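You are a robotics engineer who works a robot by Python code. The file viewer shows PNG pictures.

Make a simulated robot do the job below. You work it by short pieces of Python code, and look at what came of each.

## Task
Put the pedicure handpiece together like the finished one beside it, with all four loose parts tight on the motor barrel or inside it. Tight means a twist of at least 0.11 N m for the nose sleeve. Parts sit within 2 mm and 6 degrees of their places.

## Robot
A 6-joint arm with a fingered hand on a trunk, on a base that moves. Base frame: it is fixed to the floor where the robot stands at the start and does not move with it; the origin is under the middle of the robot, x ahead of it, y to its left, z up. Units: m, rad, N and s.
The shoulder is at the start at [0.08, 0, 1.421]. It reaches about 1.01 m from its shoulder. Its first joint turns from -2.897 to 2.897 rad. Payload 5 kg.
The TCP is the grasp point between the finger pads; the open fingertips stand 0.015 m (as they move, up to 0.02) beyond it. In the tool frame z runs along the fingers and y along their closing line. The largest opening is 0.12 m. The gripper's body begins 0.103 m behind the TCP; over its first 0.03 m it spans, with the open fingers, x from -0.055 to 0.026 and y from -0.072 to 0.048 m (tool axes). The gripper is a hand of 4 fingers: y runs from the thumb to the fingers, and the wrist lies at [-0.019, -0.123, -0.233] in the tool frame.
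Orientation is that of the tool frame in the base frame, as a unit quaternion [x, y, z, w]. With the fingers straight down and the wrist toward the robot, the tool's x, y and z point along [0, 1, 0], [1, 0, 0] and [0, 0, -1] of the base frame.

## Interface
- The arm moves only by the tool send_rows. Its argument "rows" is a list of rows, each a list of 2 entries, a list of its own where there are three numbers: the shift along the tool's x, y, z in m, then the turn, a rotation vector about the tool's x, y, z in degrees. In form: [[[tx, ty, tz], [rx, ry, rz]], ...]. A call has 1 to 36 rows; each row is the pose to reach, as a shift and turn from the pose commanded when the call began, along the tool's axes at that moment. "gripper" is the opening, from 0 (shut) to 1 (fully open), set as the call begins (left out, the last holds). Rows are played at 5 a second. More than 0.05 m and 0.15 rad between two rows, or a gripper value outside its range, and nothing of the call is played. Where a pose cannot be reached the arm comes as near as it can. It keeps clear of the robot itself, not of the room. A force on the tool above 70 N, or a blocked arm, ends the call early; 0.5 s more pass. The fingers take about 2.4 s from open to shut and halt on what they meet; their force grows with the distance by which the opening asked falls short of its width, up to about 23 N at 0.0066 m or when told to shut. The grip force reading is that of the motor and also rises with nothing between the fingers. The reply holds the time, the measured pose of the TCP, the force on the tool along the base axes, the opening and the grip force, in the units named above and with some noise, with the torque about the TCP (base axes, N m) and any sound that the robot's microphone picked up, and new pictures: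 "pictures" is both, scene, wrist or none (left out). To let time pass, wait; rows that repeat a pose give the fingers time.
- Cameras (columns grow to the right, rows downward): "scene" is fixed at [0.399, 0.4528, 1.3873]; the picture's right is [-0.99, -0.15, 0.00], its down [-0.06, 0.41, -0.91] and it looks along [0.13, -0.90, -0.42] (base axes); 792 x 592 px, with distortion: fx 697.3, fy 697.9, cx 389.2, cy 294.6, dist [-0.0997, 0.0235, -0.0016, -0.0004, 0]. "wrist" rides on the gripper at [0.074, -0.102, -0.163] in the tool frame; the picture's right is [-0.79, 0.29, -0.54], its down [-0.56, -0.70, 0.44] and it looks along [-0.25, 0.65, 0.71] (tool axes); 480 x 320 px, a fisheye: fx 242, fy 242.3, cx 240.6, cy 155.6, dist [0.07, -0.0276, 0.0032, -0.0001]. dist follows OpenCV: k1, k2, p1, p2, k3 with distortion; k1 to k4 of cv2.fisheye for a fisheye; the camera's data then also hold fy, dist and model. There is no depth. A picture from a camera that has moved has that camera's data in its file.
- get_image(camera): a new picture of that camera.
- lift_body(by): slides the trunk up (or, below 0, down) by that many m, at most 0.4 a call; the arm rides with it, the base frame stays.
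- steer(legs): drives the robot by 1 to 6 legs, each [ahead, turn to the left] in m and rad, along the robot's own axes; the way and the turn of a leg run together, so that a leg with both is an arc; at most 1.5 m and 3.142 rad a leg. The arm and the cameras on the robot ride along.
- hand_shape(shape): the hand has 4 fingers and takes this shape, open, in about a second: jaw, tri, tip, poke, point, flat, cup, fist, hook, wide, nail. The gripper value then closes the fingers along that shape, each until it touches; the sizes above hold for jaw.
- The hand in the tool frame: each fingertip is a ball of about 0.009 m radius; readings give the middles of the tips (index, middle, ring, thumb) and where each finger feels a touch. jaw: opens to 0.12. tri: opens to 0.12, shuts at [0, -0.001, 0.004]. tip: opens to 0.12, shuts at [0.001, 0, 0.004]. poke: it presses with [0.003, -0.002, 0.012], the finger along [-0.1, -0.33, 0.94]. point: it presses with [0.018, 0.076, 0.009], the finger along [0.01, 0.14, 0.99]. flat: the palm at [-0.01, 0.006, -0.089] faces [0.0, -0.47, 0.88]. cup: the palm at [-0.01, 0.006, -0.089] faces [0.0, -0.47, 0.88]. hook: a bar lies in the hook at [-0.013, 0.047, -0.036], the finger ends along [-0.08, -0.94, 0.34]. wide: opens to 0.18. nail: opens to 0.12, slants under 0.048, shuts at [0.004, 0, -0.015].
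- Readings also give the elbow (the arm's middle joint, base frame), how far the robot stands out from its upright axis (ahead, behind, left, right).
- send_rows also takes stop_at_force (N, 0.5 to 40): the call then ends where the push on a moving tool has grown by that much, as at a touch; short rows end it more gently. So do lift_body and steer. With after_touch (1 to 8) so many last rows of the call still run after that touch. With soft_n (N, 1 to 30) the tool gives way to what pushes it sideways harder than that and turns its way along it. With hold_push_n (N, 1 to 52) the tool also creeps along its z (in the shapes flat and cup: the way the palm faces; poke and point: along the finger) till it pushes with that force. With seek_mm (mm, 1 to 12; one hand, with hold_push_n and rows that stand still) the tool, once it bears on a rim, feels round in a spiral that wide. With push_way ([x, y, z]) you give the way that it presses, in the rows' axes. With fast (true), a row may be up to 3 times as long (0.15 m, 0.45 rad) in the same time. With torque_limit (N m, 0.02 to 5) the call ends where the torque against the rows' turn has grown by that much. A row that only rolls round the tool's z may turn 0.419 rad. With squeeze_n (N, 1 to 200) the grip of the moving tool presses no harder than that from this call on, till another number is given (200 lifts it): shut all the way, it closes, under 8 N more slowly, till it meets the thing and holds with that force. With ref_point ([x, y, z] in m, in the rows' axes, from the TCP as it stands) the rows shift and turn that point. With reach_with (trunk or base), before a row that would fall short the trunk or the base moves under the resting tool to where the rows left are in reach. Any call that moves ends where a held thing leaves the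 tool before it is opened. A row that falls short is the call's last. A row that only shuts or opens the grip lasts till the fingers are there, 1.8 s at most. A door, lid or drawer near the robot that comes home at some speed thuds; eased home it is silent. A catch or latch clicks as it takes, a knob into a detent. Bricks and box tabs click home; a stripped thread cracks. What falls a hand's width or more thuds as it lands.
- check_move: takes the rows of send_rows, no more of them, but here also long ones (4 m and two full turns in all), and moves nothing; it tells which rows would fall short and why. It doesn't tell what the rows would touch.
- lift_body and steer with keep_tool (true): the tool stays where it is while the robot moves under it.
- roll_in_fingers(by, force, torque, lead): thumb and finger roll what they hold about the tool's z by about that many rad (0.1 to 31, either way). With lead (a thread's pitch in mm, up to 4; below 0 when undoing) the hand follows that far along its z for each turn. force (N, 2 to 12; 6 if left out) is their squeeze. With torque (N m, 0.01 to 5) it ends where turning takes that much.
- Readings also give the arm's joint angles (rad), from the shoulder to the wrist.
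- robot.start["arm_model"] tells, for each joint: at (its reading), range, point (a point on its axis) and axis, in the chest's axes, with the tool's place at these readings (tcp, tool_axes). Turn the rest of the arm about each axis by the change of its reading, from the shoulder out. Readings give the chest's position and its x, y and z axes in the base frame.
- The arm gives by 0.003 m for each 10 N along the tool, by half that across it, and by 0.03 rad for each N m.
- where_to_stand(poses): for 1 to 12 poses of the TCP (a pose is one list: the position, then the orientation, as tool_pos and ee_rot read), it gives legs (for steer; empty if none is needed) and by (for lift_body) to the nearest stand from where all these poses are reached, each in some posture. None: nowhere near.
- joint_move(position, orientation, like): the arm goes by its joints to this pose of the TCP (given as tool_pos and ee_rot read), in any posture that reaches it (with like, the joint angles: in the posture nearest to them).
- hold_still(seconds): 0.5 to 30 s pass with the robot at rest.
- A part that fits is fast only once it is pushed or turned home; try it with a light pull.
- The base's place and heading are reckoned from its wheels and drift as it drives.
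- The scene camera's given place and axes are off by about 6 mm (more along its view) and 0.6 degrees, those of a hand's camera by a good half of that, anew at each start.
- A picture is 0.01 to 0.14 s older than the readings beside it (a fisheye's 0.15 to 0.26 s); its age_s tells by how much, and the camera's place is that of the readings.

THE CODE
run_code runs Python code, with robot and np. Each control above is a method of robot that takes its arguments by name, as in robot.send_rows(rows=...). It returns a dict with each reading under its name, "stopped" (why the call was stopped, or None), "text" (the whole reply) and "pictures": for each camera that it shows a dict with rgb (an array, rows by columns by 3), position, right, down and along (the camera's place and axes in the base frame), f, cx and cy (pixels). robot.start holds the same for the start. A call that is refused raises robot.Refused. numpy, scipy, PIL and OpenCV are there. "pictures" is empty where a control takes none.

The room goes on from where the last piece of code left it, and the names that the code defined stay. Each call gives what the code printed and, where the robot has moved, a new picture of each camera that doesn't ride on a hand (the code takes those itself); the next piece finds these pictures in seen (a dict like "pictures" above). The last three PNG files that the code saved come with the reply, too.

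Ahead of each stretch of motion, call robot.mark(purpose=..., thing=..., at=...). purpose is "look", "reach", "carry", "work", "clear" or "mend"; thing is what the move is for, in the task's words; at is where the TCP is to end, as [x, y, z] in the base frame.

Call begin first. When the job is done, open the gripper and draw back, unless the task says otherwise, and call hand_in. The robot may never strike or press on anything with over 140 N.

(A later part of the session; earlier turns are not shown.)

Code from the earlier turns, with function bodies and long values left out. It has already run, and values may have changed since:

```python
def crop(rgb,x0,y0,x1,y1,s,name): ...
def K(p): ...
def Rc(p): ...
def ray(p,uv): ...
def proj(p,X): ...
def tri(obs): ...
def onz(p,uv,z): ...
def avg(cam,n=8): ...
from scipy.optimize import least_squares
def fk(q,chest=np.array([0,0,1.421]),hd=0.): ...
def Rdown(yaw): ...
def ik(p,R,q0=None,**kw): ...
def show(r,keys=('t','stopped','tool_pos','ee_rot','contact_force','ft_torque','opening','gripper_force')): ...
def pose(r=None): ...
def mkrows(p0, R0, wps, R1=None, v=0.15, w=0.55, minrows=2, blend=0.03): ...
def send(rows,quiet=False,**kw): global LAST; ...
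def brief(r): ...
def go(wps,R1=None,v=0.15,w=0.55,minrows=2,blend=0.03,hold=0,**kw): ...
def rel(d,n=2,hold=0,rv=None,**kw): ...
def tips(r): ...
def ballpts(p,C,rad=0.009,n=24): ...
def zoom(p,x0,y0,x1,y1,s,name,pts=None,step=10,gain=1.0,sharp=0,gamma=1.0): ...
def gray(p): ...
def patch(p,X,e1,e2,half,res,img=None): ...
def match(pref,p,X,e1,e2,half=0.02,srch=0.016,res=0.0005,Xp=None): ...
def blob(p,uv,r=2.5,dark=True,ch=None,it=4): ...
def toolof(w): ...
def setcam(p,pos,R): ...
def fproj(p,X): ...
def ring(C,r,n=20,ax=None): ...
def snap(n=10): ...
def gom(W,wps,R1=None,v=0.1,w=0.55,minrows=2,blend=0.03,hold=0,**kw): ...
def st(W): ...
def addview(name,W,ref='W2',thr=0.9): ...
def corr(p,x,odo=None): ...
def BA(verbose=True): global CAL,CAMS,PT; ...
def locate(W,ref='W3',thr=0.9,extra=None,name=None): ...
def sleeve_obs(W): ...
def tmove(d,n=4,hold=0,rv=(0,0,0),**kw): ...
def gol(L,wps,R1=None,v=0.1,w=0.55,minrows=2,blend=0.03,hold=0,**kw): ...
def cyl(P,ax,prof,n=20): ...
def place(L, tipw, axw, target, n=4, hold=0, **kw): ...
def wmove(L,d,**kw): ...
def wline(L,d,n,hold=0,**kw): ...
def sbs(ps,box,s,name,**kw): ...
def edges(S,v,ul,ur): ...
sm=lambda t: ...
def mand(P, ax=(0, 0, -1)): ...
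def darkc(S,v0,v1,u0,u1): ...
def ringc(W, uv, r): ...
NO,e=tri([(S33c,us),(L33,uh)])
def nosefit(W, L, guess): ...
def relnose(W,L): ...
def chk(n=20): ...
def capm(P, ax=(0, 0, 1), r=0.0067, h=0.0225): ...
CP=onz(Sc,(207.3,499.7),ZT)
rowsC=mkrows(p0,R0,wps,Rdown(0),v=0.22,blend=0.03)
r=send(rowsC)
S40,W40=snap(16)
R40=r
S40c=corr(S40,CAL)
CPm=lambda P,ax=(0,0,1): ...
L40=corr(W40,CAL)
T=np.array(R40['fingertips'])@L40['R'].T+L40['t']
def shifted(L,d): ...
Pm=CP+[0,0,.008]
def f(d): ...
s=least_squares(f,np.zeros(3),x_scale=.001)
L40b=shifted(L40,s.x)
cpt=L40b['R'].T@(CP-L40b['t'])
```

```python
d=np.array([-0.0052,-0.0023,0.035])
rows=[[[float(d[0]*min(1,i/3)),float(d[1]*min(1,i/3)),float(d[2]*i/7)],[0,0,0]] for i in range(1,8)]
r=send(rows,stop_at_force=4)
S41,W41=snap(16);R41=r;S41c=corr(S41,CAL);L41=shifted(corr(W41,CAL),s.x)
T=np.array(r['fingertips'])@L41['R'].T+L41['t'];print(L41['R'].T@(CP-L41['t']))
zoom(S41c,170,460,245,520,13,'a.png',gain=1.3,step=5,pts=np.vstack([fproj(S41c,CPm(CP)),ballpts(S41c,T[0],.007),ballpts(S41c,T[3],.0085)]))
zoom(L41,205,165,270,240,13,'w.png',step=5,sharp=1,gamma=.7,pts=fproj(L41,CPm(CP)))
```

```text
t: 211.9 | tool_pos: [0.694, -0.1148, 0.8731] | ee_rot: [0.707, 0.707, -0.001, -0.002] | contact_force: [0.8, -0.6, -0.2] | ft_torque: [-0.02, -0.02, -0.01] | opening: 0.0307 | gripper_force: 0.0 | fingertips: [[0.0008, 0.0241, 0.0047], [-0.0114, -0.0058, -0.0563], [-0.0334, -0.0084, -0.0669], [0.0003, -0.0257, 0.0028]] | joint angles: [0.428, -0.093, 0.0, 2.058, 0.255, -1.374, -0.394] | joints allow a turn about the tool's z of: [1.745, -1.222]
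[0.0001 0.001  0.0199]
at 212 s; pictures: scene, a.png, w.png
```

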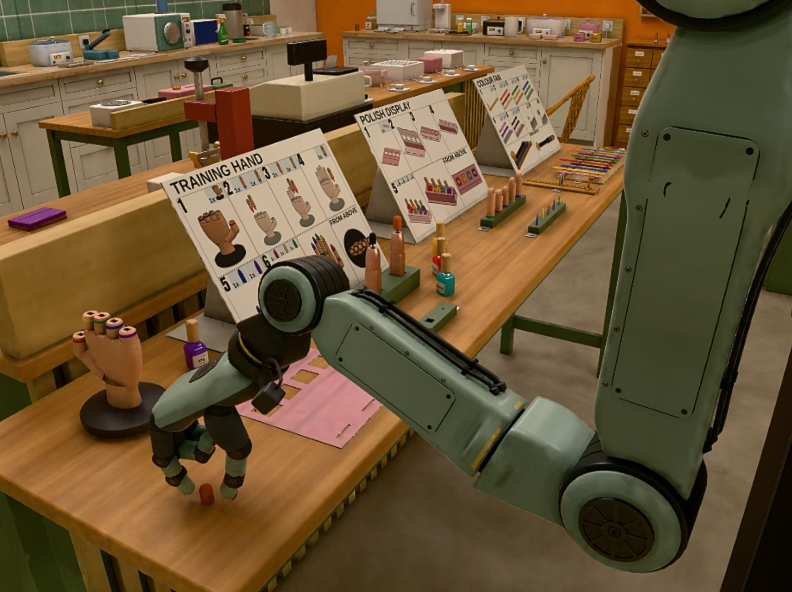

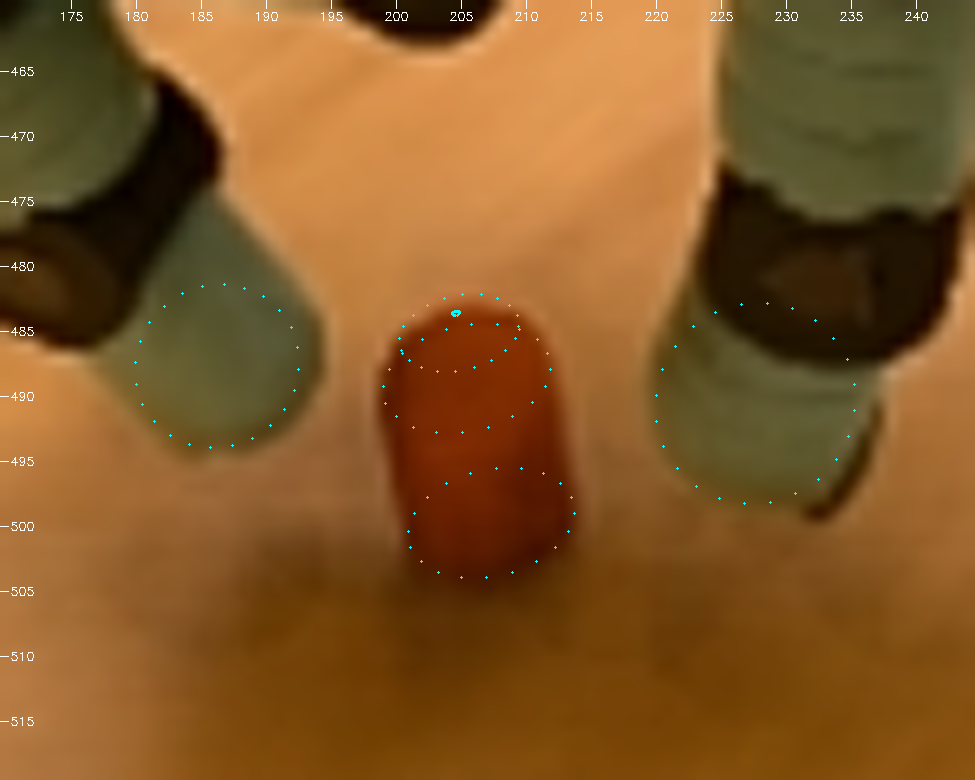

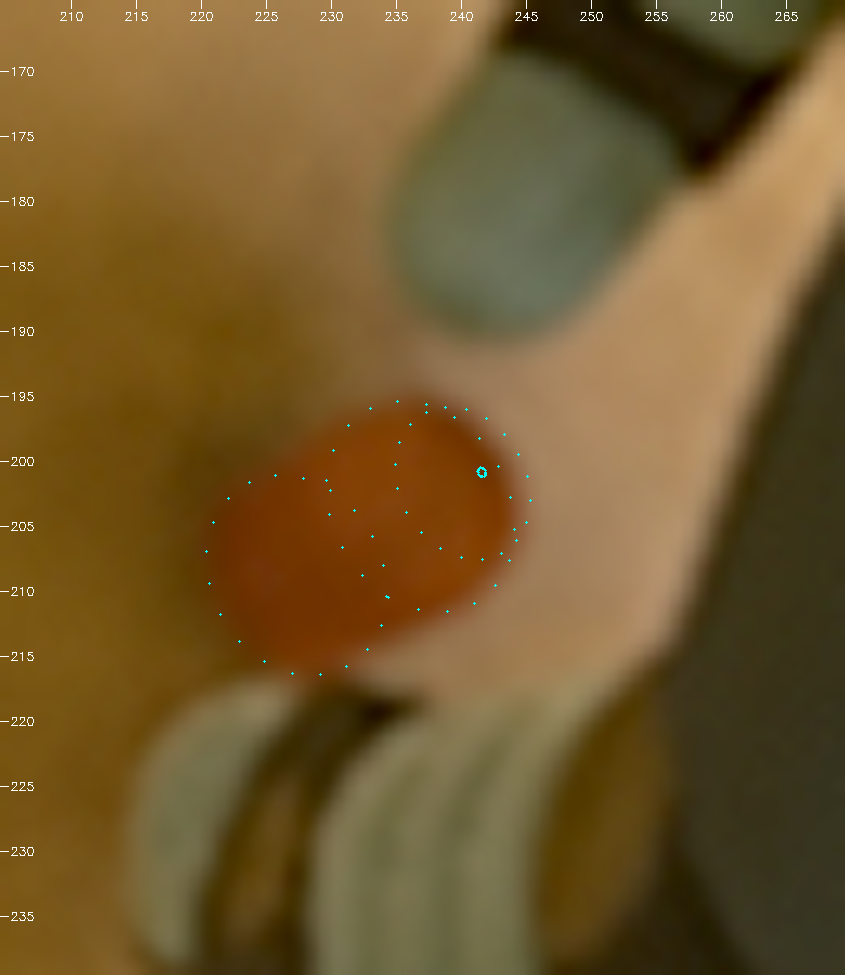

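```python
r=tmove([-0.0004,0.001,0.004],n=2,gripper=0.19,stop_at_force=4)
r=send([[[0,0,0],[0,0,0]]],gripper=0.0,squeeze_n=7)
S42,W42=snap(16);R42=r;S42c=corr(S42,CAL);L42=shifted(corr(W42,CAL),s.x)
print(L42['R'].T@(CP-L42['t']))
zoom(S42c,170,460,245,520,13,'a.png',gain=1.3,step=5,pts=fproj(S42c,CPm(CP)))
zoom(L42,205,165,270,240,13,'w.png',step=5,sharp=1,gamma=.7,pts=fproj(L42,CPm(CP)))
```

```text
t: 212.8 | tool_pos: [0.696, -0.1145, 0.8678] | ee_rot: [0.707, 0.707, -0.001, -0.002] | contact_force: [-0.1, 0.9, -0.1] | ft_torque: [-0.01, -0.01, -0.02] | opening: 0.0239 | gripper_force: 0.1 | fingertips: [[0.0019, 0.0149, 0.0041], [-0.0114, -0.0037, -0.0585], [-0.0328, -0.0088, -0.0668], [0.0007, -0.0159, 0.0018]] | joint angles: [0.426, -0.094, 0.0, 2.044, 0.255, -1.36, -0.396] | joints allow a turn about the tool's z of: [1.745, -1.396]
t: 214.2 | tool_pos: [0.6962, -0.1146, 0.8679] | ee_rot: [0.707, 0.707, -0.001, -0.002] | contact_force: [-0.6, 0.1, 0.0] | mean force: [-0.1, 0.06, 0.05] | ft_torque: [-0.02, -0.01, 0.04] | opening: 0.0109 | gripper_force: 5.6 | fingertips: [[0.002, 0.0131, 0.0055], [-0.0107, -0.005, -0.0618], [-0.0331, -0.0083, -0.0703], [-0.0005, -0.0133, 0.0031]] | touch: [[0.0005, 0.0067, 0.0051], -, -, [-0.0024, -0.0079, 0.0021]] | joint angles: [0.426, -0.094, 0.0, 2.044, 0.255, -1.36, -0.396] | joints allow a turn about the tool's z of: [1.745, -1.396]
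[ 0.0006 -0.0002  0.0138]
at 214 s; pictures: scene, a.png, w.png
```

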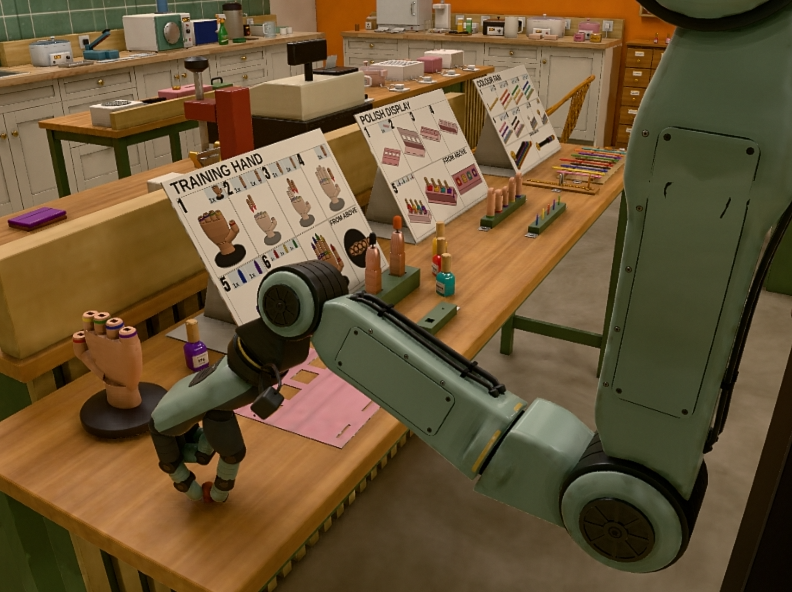

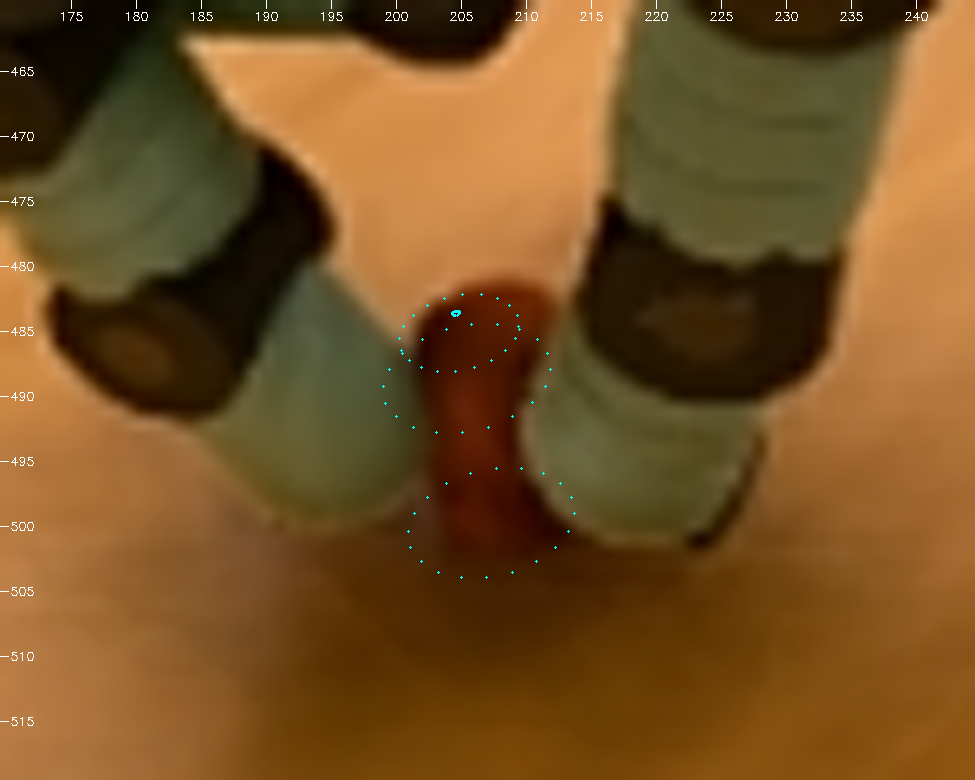

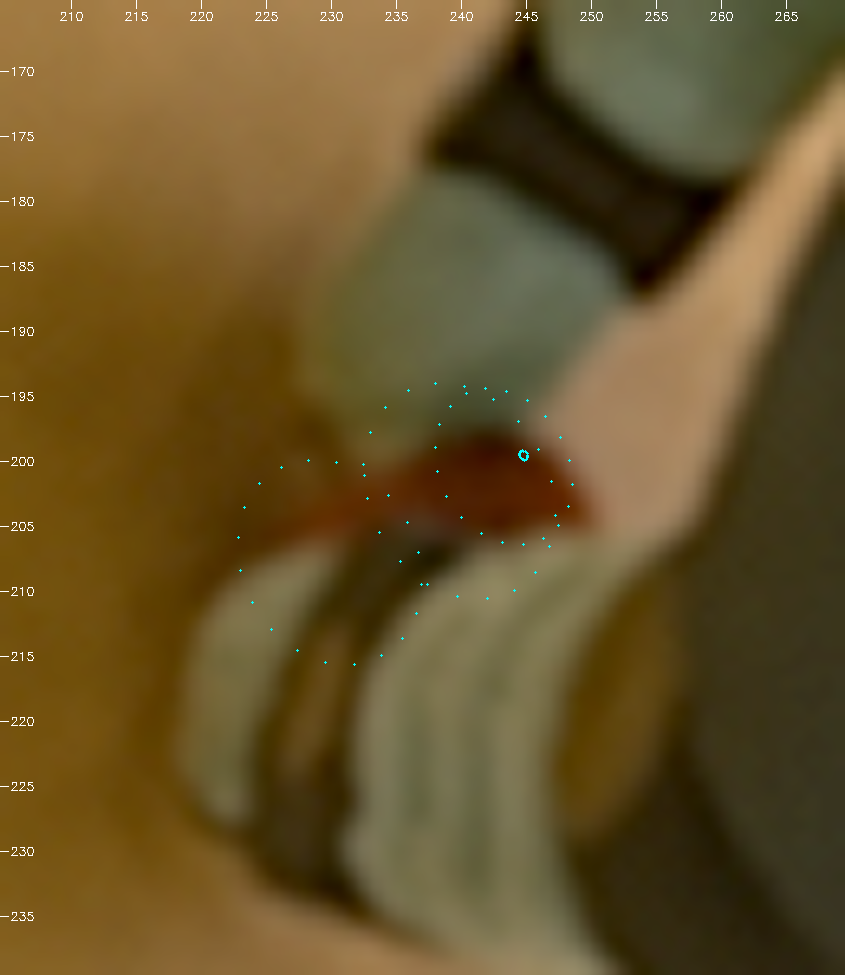

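```python
robot.mark(purpose='mend',thing='sanding cap: centre the pinch anew',at=[0.696,-0.118,0.869])
r=send([[[0,0,0],[0,0,0]]],gripper=0.22)
S43,W43=snap(16);R43=r;S43c=corr(S43,CAL);L43=shifted(corr(W43,CAL),s.x)
zoom(S43c,170,460,245,520,13,'a.png',gain=1.3,step=5,pts=fproj(S43c,CPm(CP)))
zoom(L43,205,165,270,240,13,'w.png',step=5,sharp=1,gamma=.7,pts=fproj(L43,CPm(CP)))
print(L43['R'].T@(CP-L43['t']))
```

```text
t: 215.7 | tool_pos: [0.6962, -0.1146, 0.8679] | ee_rot: [0.707, 0.707, -0.001, -0.002] | contact_force: [-0.5, -0.1, 0.5] | mean force: [0.1, -0.06, -0.02] | ft_torque: [-0.01, -0.03, 0.03] | opening: 0.0258 | gripper_force: 0.1 | fingertips: [[0.0011, 0.0222, 0.0045], [-0.0121, -0.0053, -0.0554], [-0.0327, -0.0086, -0.0664], [-0.0007, -0.0226, 0.0034]] | joint angles: [0.426, -0.094, 0.0, 2.044, 0.255, -1.36, -0.396] | joints allow a turn about the tool's z of: [1.745, -1.396]
[ 0.0006 -0.0002  0.0138]
at 216 s; pictures: scene, a.png, w.png
```

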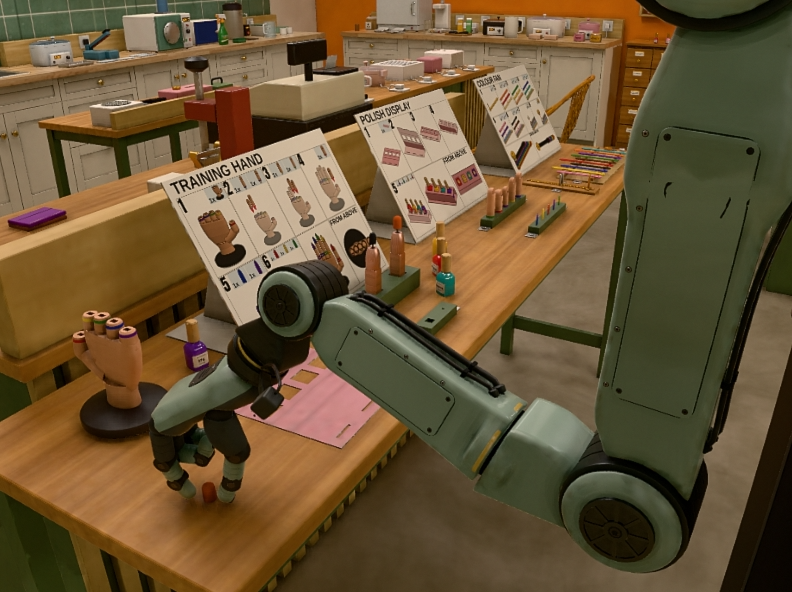

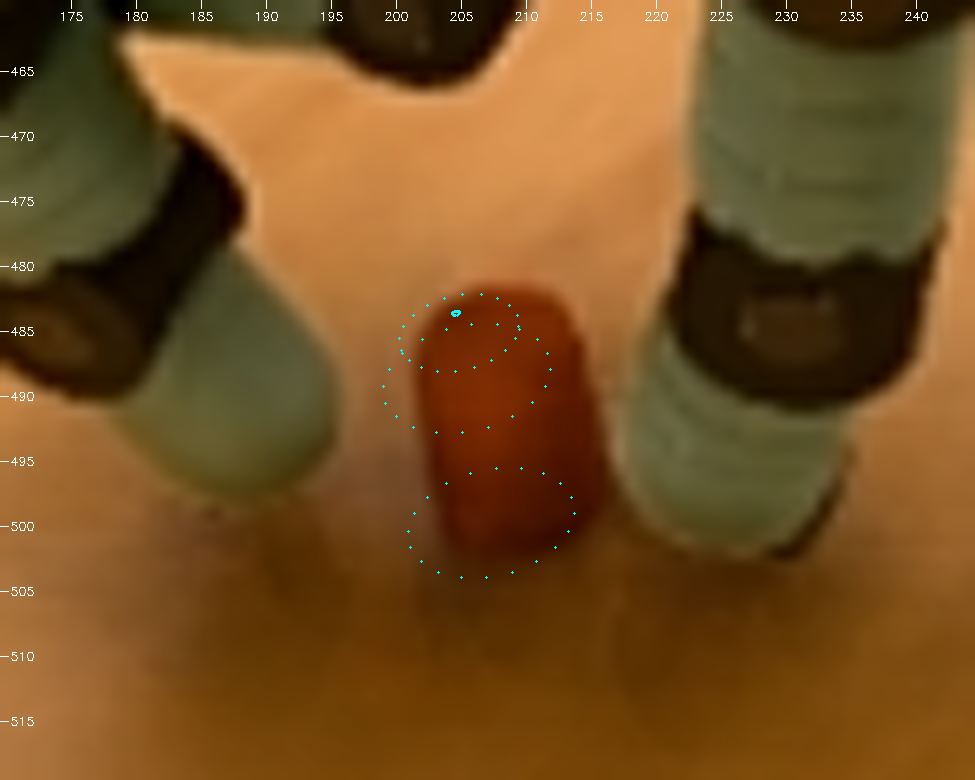

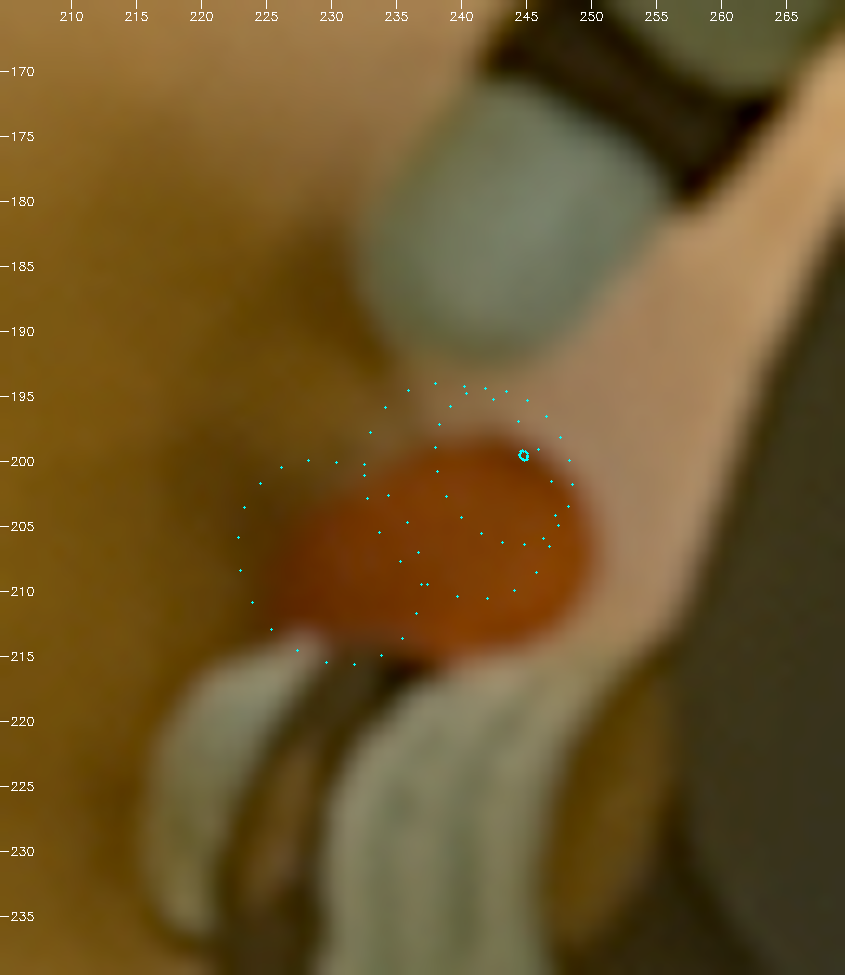

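```python
CP2=CP+[-0.0019,-0.0031,0]
r=tmove([-0.0031,-0.0015,-0.002],n=2)
S44,W44=snap(16);R44=r;S44c=corr(S44,CAL);L44=shifted(corr(W44,CAL),s.x)
def capfit(W,L,P0,ax=(0,0,1)):
    a=W['rgb'].astype(np.float32);red=(a[...,0]-1.9*a[...,1]>-5)&(a[...,0]>50)
    ys,xs=np.nonzero(red[185:230,215:260]);return np.array([xs.mean()+215,ys.mean()+185]),len(xs)
print(L44['R'].T@(CP2-L44['t']))
zoom(S44c,170,460,245,520,13,'a.png',gain=1.3,step=5,pts=fproj(S44c,CPm(CP2)))
zoom(L44,205,165,270,240,13,'w.png',step=5,sharp=1,gamma=.7,pts=fproj(L44,CPm(L44['t']+L44['R']@np.array([0.0009,-0.0003,0.0158]))))
```

```text
t: 216.4 | tool_pos: [0.6945, -0.1164, 0.8703] | ee_rot: [0.707, 0.707, 0.0, -0.001] | contact_force: [-0.7, 0.3, 0.3] | ft_torque: [0.0, -0.03, -0.04] | opening: 0.0256 | gripper_force: 0.0 | fingertips: [[0.0011, 0.0222, 0.0045], [-0.0115, -0.004, -0.0556], [-0.0327, -0.0086, -0.0664], [-0.0007, -0.0226, 0.0034]] | joint angles: [0.438, -0.094, 0.0, 2.049, 0.262, -1.367, -0.407] | joints allow a turn about the tool's z of: [1.745, -1.222]
[ 0.001  -0.0004  0.0155]
at 216 s; pictures: scene, a.png, w.png
```

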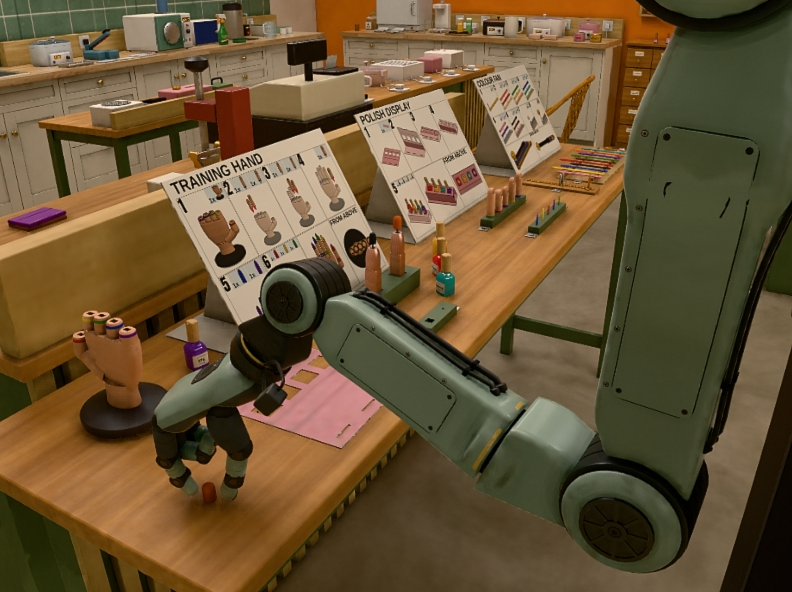

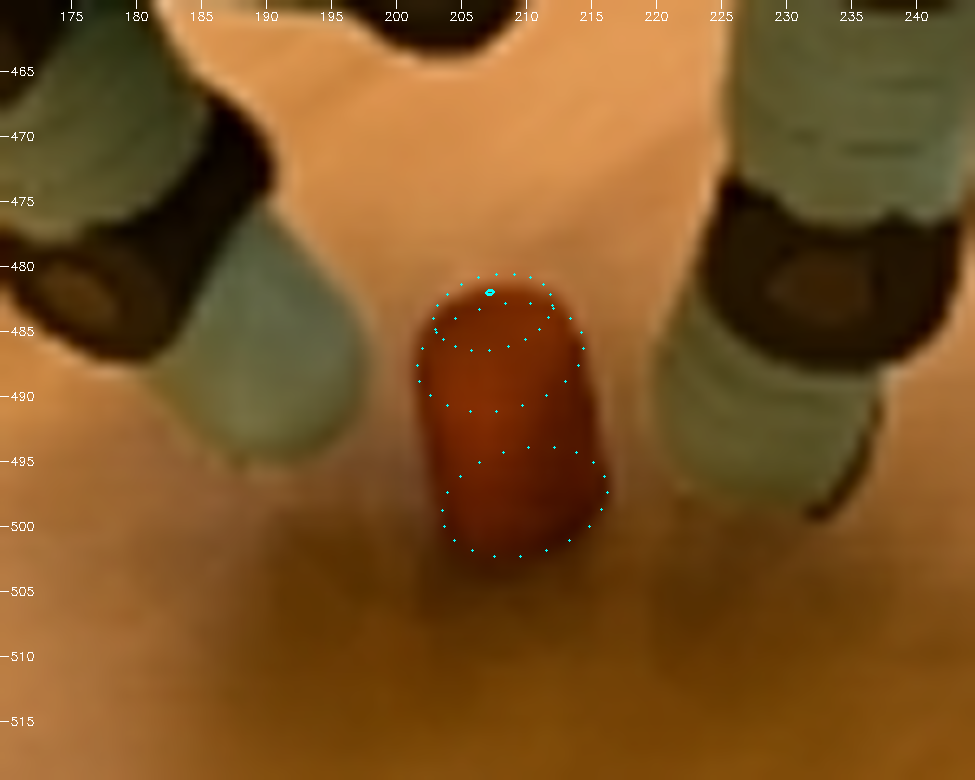

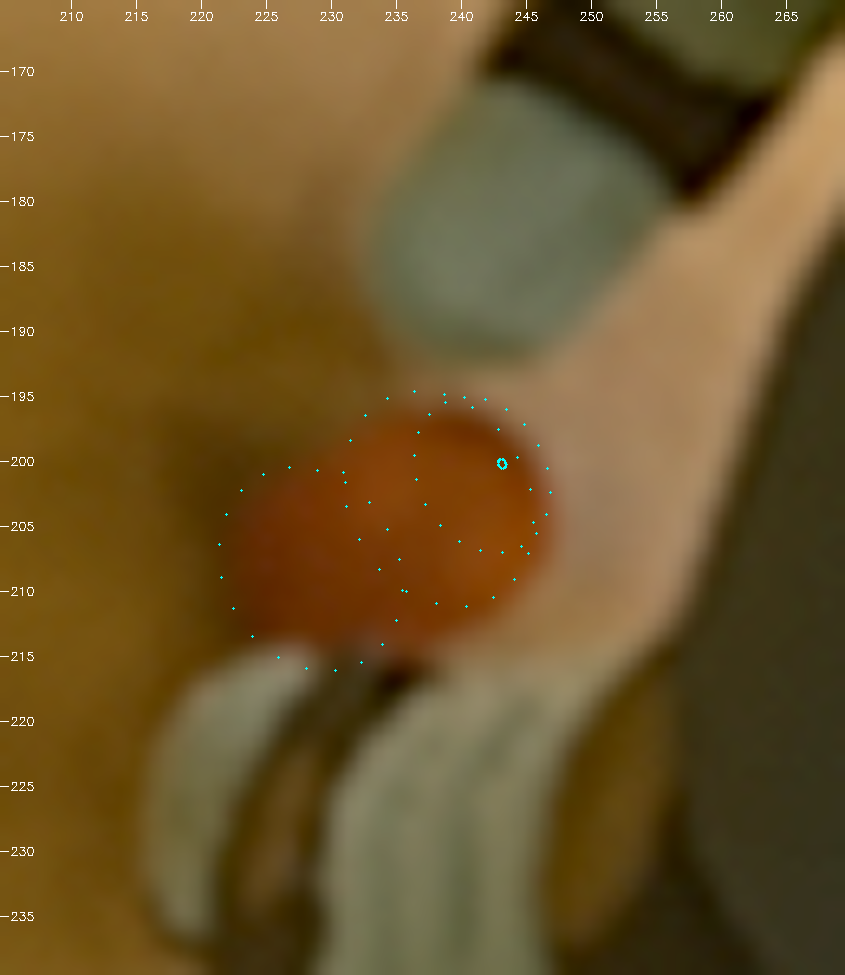

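```python
r=tmove([-0.0012,0,0],n=1,quiet=True)
r=send([[[0,0,0],[0,0,0]]],gripper=0.0,squeeze_n=7)
S45,W45=snap(16);R45=r;S45c=corr(S45,CAL);L45=shifted(corr(W45,CAL),s.x)
zoom(S45c,170,460,245,520,13,'a.png',gain=1.3,step=5,pts=fproj(S45c,CPm(CP2)))
zoom(L45,205,165,270,240,13,'w.png',step=5,sharp=1,gamma=.7,pts=fproj(L45,CPm(L45['t']+L45['R']@np.array([0.0009,-0.0003,0.0158]))))
```

```text
t: 218.4 | tool_pos: [0.6945, -0.1179, 0.8704] | ee_rot: [0.707, 0.707, -0.001, -0.002] | contact_force: [-1.5, 0.0, -0.4] | mean force: [0.13, -0.1, -0.01] | ft_torque: [-0.01, -0.01, -0.01] | opening: 0.0113 | gripper_force: 6.7 | fingertips: [[0.0026, 0.013, 0.0056], [-0.0109, -0.004, -0.0617], [-0.033, -0.0082, -0.0719], [-0.0004, -0.0156, 0.0032]] | touch: [[-0.0005, 0.0063, 0.0053], -, -, [-0.002, -0.0082, 0.0025]] | joint angles: [0.44, -0.093, 0.0, 2.049, 0.262, -1.37, -0.408] | joints allow a turn about the tool's z of: [1.745, -1.222]
at 218 s; pictures: scene, a.png, w.png
```

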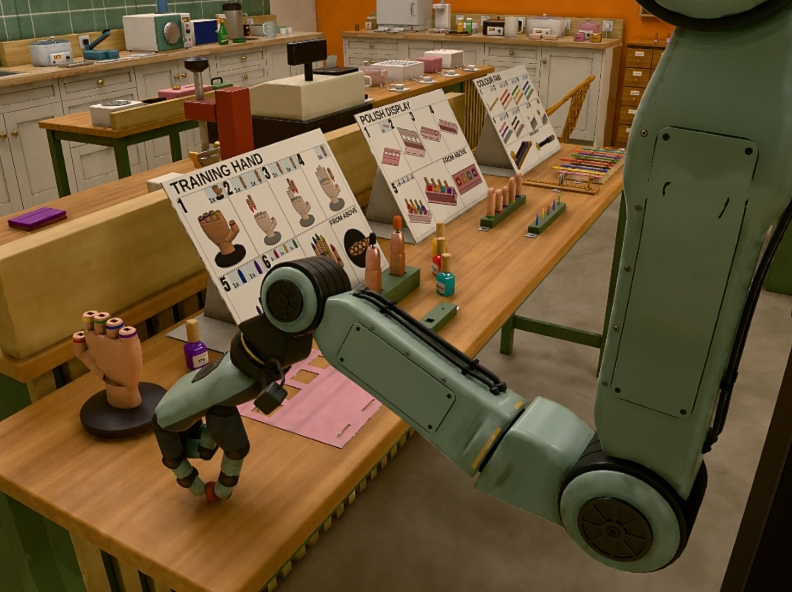

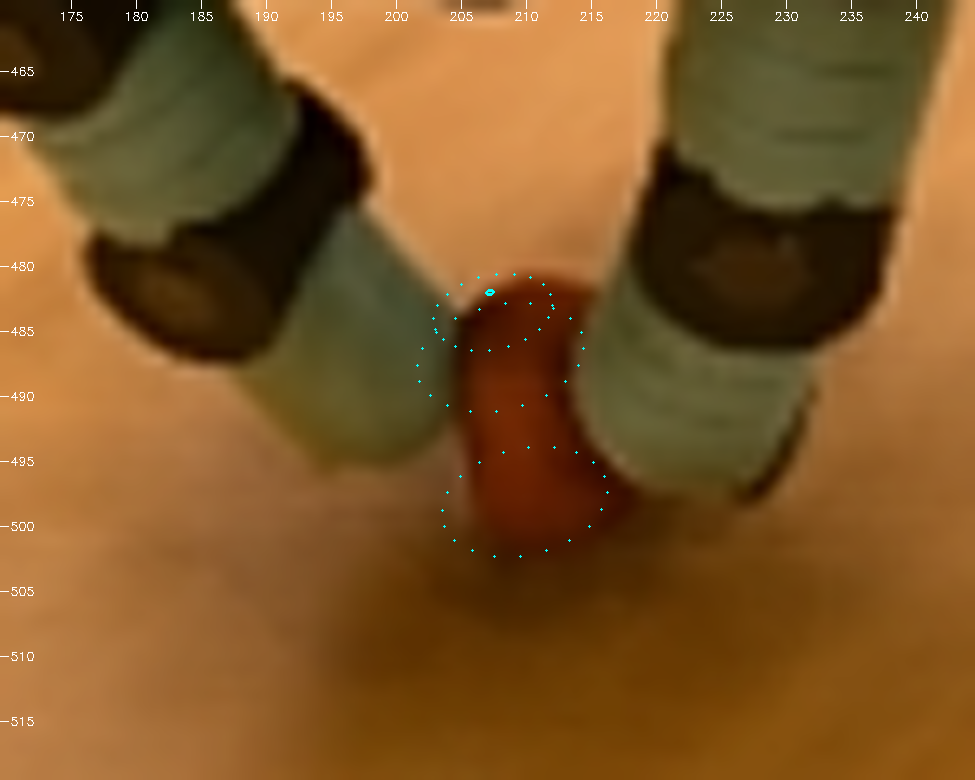

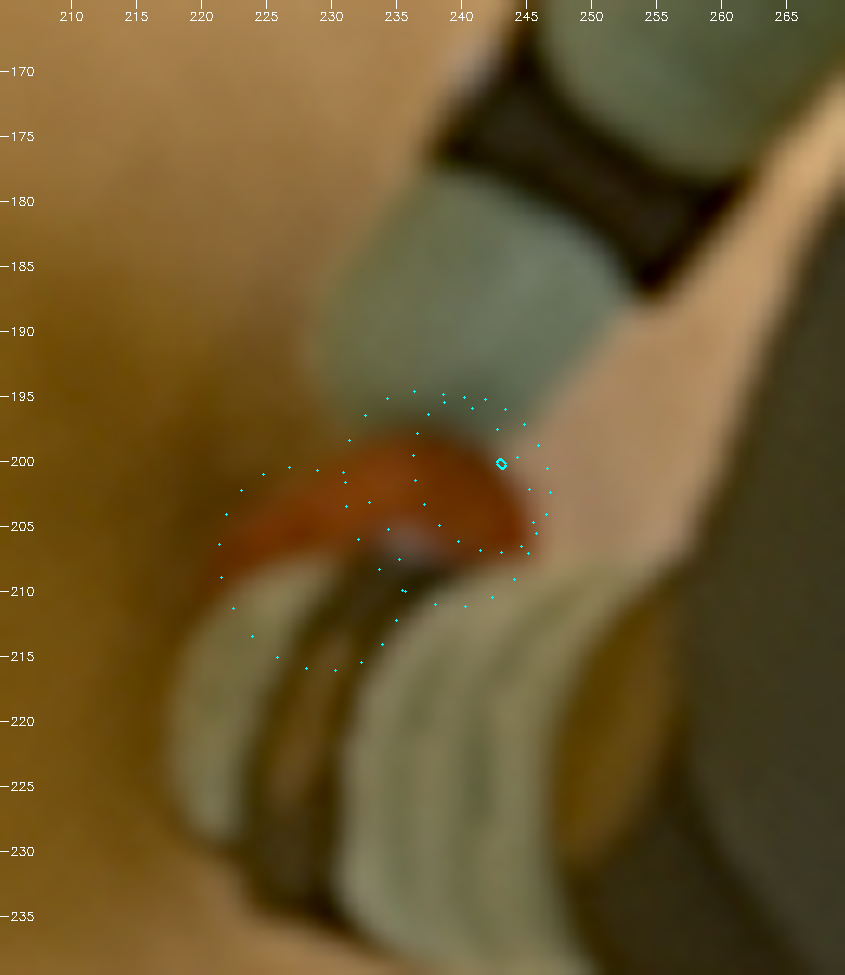

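```python
Lr=corr(W45,CAL);t=Lr['t'];tg_=np.array([0.5945,-0.6255,1.018])
robot.mark(purpose='carry',thing='sanding cap onto the mandrel',at=[0.5945,-0.6255,0.99])
r=gol(Lr,[[t[0],t[1],0.95],[0.61,-0.56,1.032],[tg_[0],tg_[1],1.032],tg_],Rdown(0),v=0.2,blend=0.04)
S46,W46=snap(24);R46=r;L46=locate(W46);S46c=corr(S46,CAL)
CT=np.array([0.0008,-0.0025,0.0158]);cb=L46['t']+L46['R']@CT
HB=np.array([NO[0],NO[1],0.9735])
pts=np.vstack([CPm(cb),mand(HB)])
zoom(S46c,352,203,408,258,18,'a.png',gain=1.3,step=5,pts=fproj(S46c,pts))
zoom(L46,200,180,260,235,17,'w.png',step=5,sharp=1.5,gamma=.7,pts=fproj(L46,pts))
```

```text
t: 223.5 | tool_pos: [0.5966, -0.6272, 1.0175] | ee_rot: [0.706, 0.708, -0.001, -0.001] | contact_force: [-0.4, 0.2, -1.1] | ft_torque: [0.03, -0.03, -0.02] | opening: 0.0107 | gripper_force: 7.3 | fingertips: [[0.0026, 0.013, 0.0056], [-0.0111, -0.002, -0.07], [-0.0331, -0.0054, -0.078], [0.0019, -0.0166, 0.003]] | touch: [[0.0002, 0.007, 0.0051], -, -, [-0.0012, -0.0076, 0.003]] | joint angles: [1.276, 0.887, 0.0, 0.965, 0.613, -1.623, -1.166] | joints allow a turn about the tool's z of: [2.793, -0.349]
locate n 18 rms 0.19 t [ 0.5971 -0.6272  1.017 ] rot [ 0.03 -0.23  0.18] corr [ 0.4 -0.8  0.5  1.7 -4.9  2. ]
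at 224 s; pictures: scene, a.png, w.png
```

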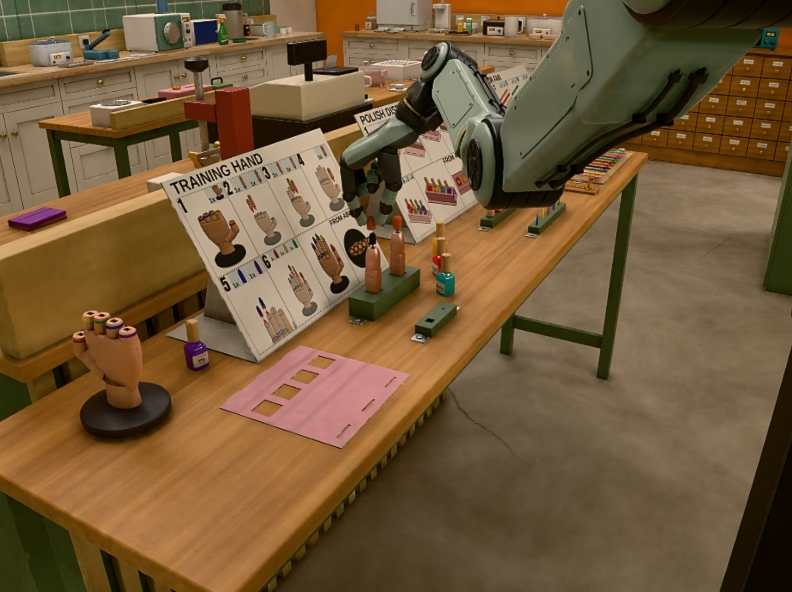

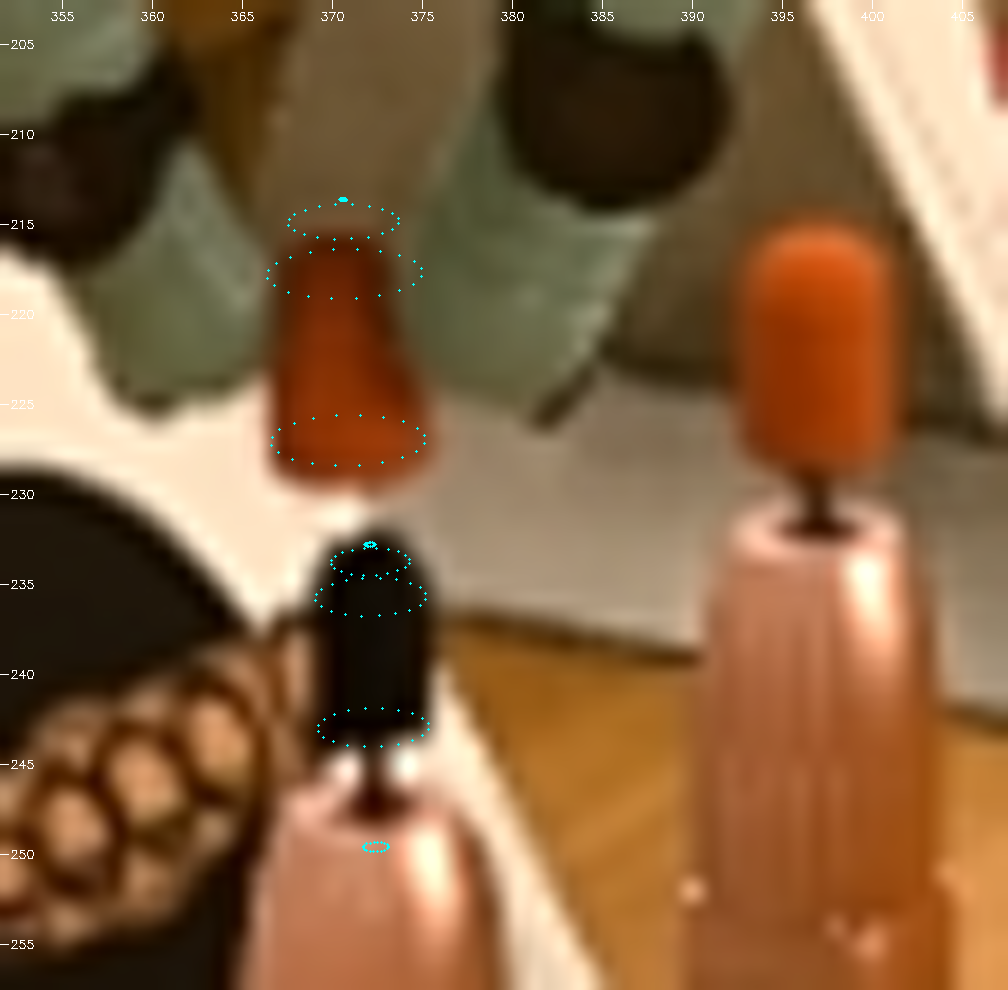

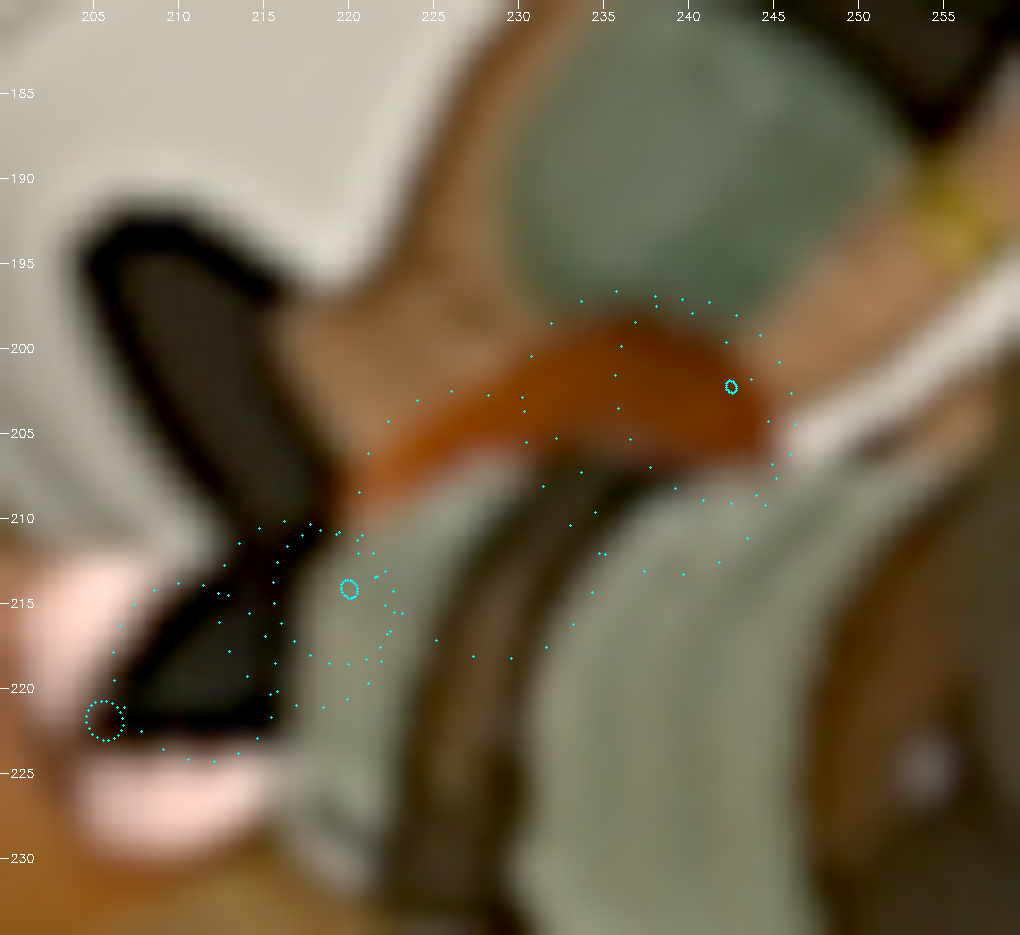

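```python
CT=np.array([0.0008,-0.0027,0.0185]);cb=L46['t']+L46['R']@CT
ax=np.array([-np.radians(2.6),0,-1]);CA=L46['R'].T@ax
r=place(L46,cb,ax,np.array([NO[0],NO[1],0.9925]),n=4,stop_at_force=4)
S47,W47=snap(20);R47=r;L47=locate(W47);S47c=corr(S47,CAL)
cb=L47['t']+L47['R']@CT;print('cap mouth - axis',cb-HB)
pts=np.vstack([CPm(cb,-L47['R']@CA),mand(HB)])
zoom(S47c,352,203,408,258,18,'a.png',gain=1.3,step=5,pts=fproj(S47c,pts))
zoom(L47,200,180,260,235,17,'w.png',step=5,sharp=1.5,gamma=.7,pts=fproj(L47,pts))
```

```text
tcp to [ 0.5943 -0.6253  1.0111] shift [-0.0028  0.0019 -0.0059] turn [ 0.     -2.5973 -0.    ]
t: 224.7 | tool_pos: [0.5937, -0.6263, 1.013] | ee_rot: [0.706, 0.707, 0.016, 0.016] | contact_force: [-0.4, 0.0, 0.7] | ft_torque: [0.03, 0.01, -0.01] | opening: 0.0107 | gripper_force: 7.3 | fingertips: [[0.0026, 0.013, 0.0056], [-0.0111, -0.002, -0.07], [-0.0331, -0.0054, -0.078], [0.0019, -0.0166, 0.003]] | touch: [[0.0, 0.0074, 0.005], -, -, [-0.0012, -0.0077, 0.0029]] | joint angles: [1.295, 0.862, 0.0, 0.977, 0.661, -1.606, -1.187] | joints allow a turn about the tool's z of: [2.967, -0.349]
locate n 18 rms 0.18 t [ 0.5935 -0.6265  1.0113] rot [-0.22 -2.56  0.04] corr [ 1.3 -1.1 -0.8 -3.7  1.3  3. ]
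cap mouth - axis [-0.0009 -0.0012  0.0192]
at 225 s; pictures: scene, a.png, w.png
```

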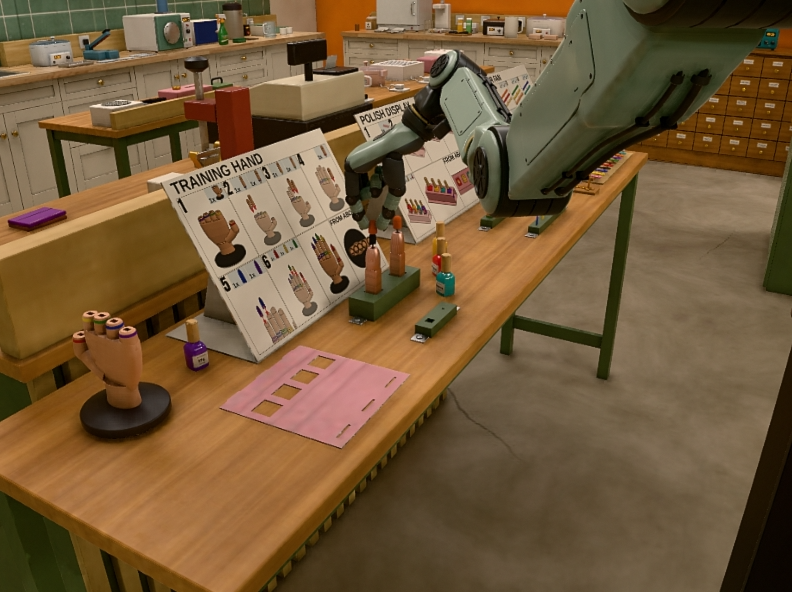

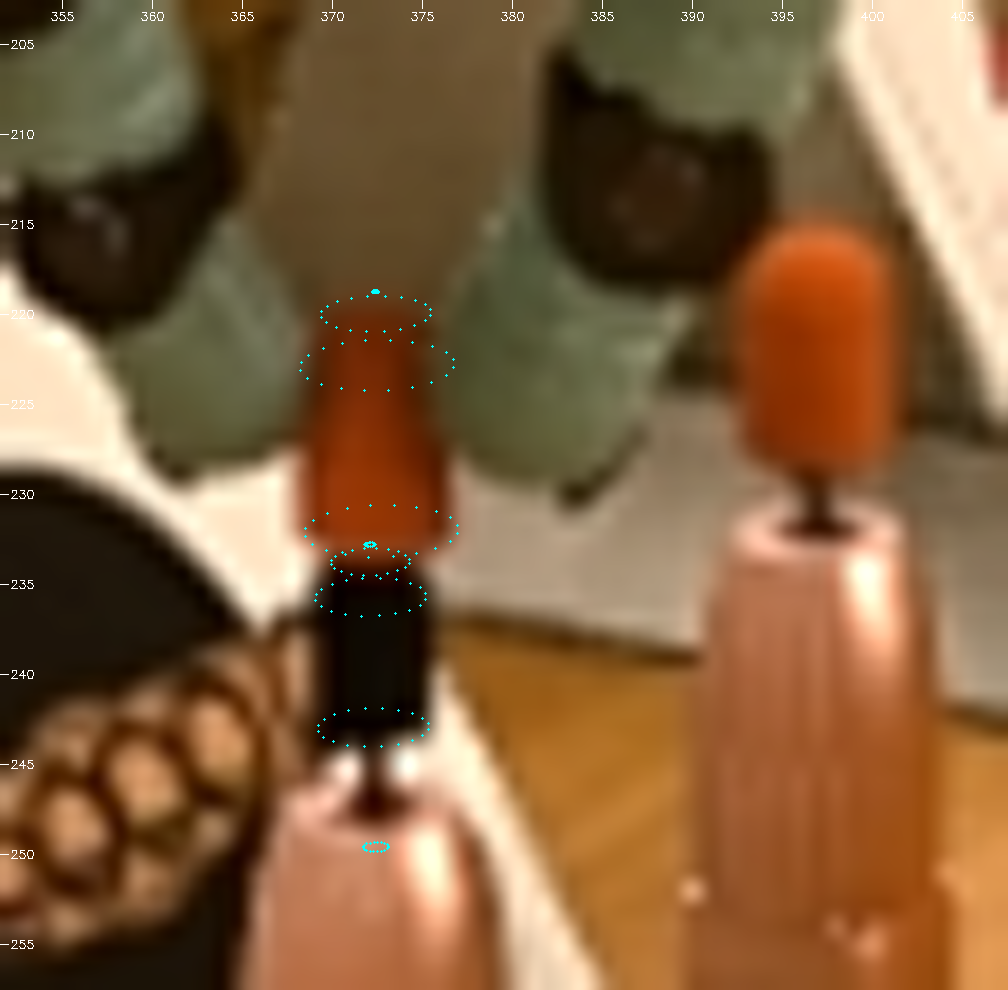

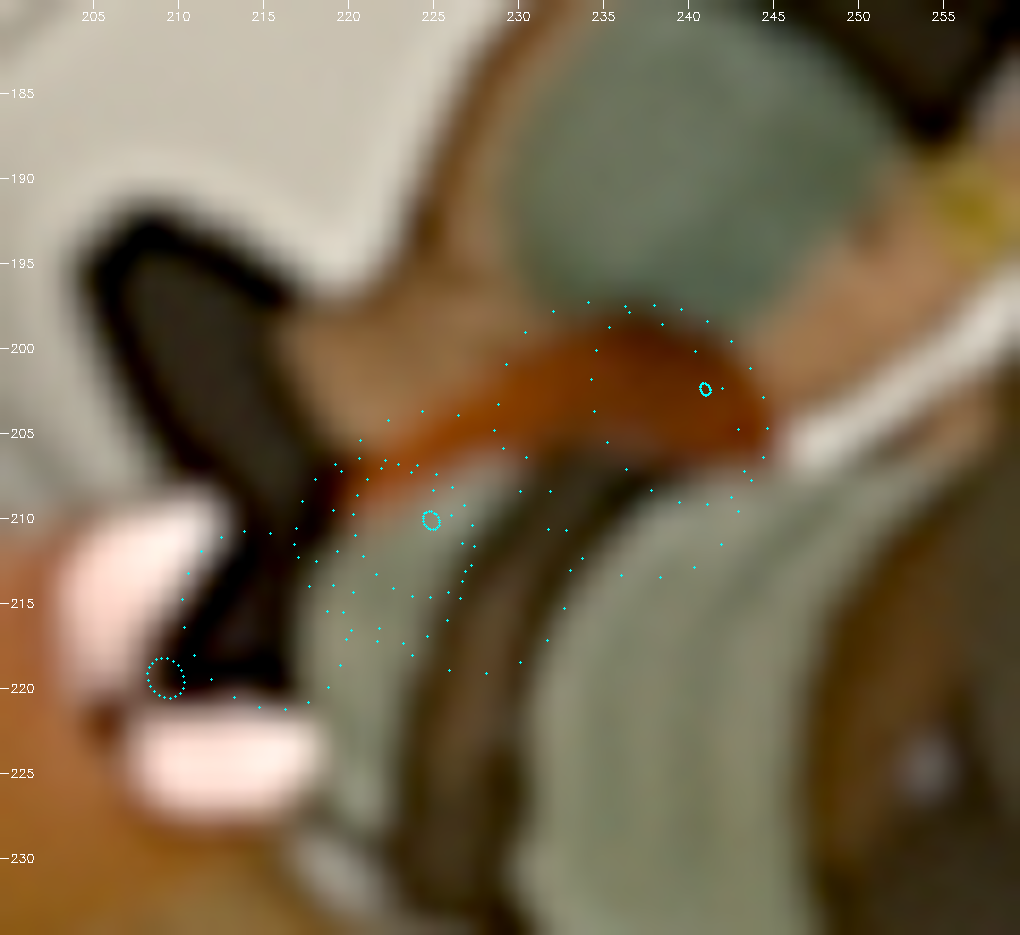

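```python
robot.mark(purpose='work',thing='sanding cap: push onto the mandrel',at=[0.5935,-0.6255,0.992])
Rt=L47['R'].T
rows=[[list(map(float,Rt@np.array([0.0002,0.0008,-0.002*i]))),[0,0,0]] for i in range(1,13)]
r=send(rows,stop_at_force=5,squeeze_n=10)
S48,W48=snap(16);R48=r;L48=locate(W48);S48c=corr(S48,CAL)
cb=L48['t']+L48['R']@CT;print('cap mouth - head underside',cb-HB)
zoom(S48c,352,208,408,263,18,'a.png',gain=1.3,step=5)
zoom(L48,200,180,260,235,17,'w.png',step=5,sharp=1.5,gamma=.7)
```

```text
t: 227.5 | tool_pos: [0.5939, -0.6257, 0.9939] | ee_rot: [0.706, 0.707, 0.016, 0.016] | contact_force: [-0.1, 0.2, -0.8] | ft_torque: [-0.04, 0.01, -0.01] | opening: 0.0097 | gripper_force: 9.7 | fingertips: [[0.0018, 0.0118, 0.0051], [-0.0111, -0.002, -0.07], [-0.0331, -0.0054, -0.078], [0.0004, -0.0148, 0.0036]] | touch: [[0.0001, 0.0058, 0.005], -, -, [-0.0007, -0.007, 0.0042]] | joint angles: [1.295, 0.85, 0.0, 0.951, 0.66, -1.574, -1.21] | joints allow a turn about the tool's z of: [2.967, -0.349] | stopped in row 12: the force on the tool changed by as much as was asked; the commanded pose now lies on the row's line, as far along as the tool got
locate n 17 rms 0.17 t [ 0.5942 -0.6254  0.9935] rot [-0.07 -2.67 -0.01] corr [ 1.1 -1.3 -0.8 -1.3 -1.8  1.6]
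cap mouth - head underside [-0.0001 -0.0001  0.0014]
at 228 s; pictures: scene, a.png, w.png
```

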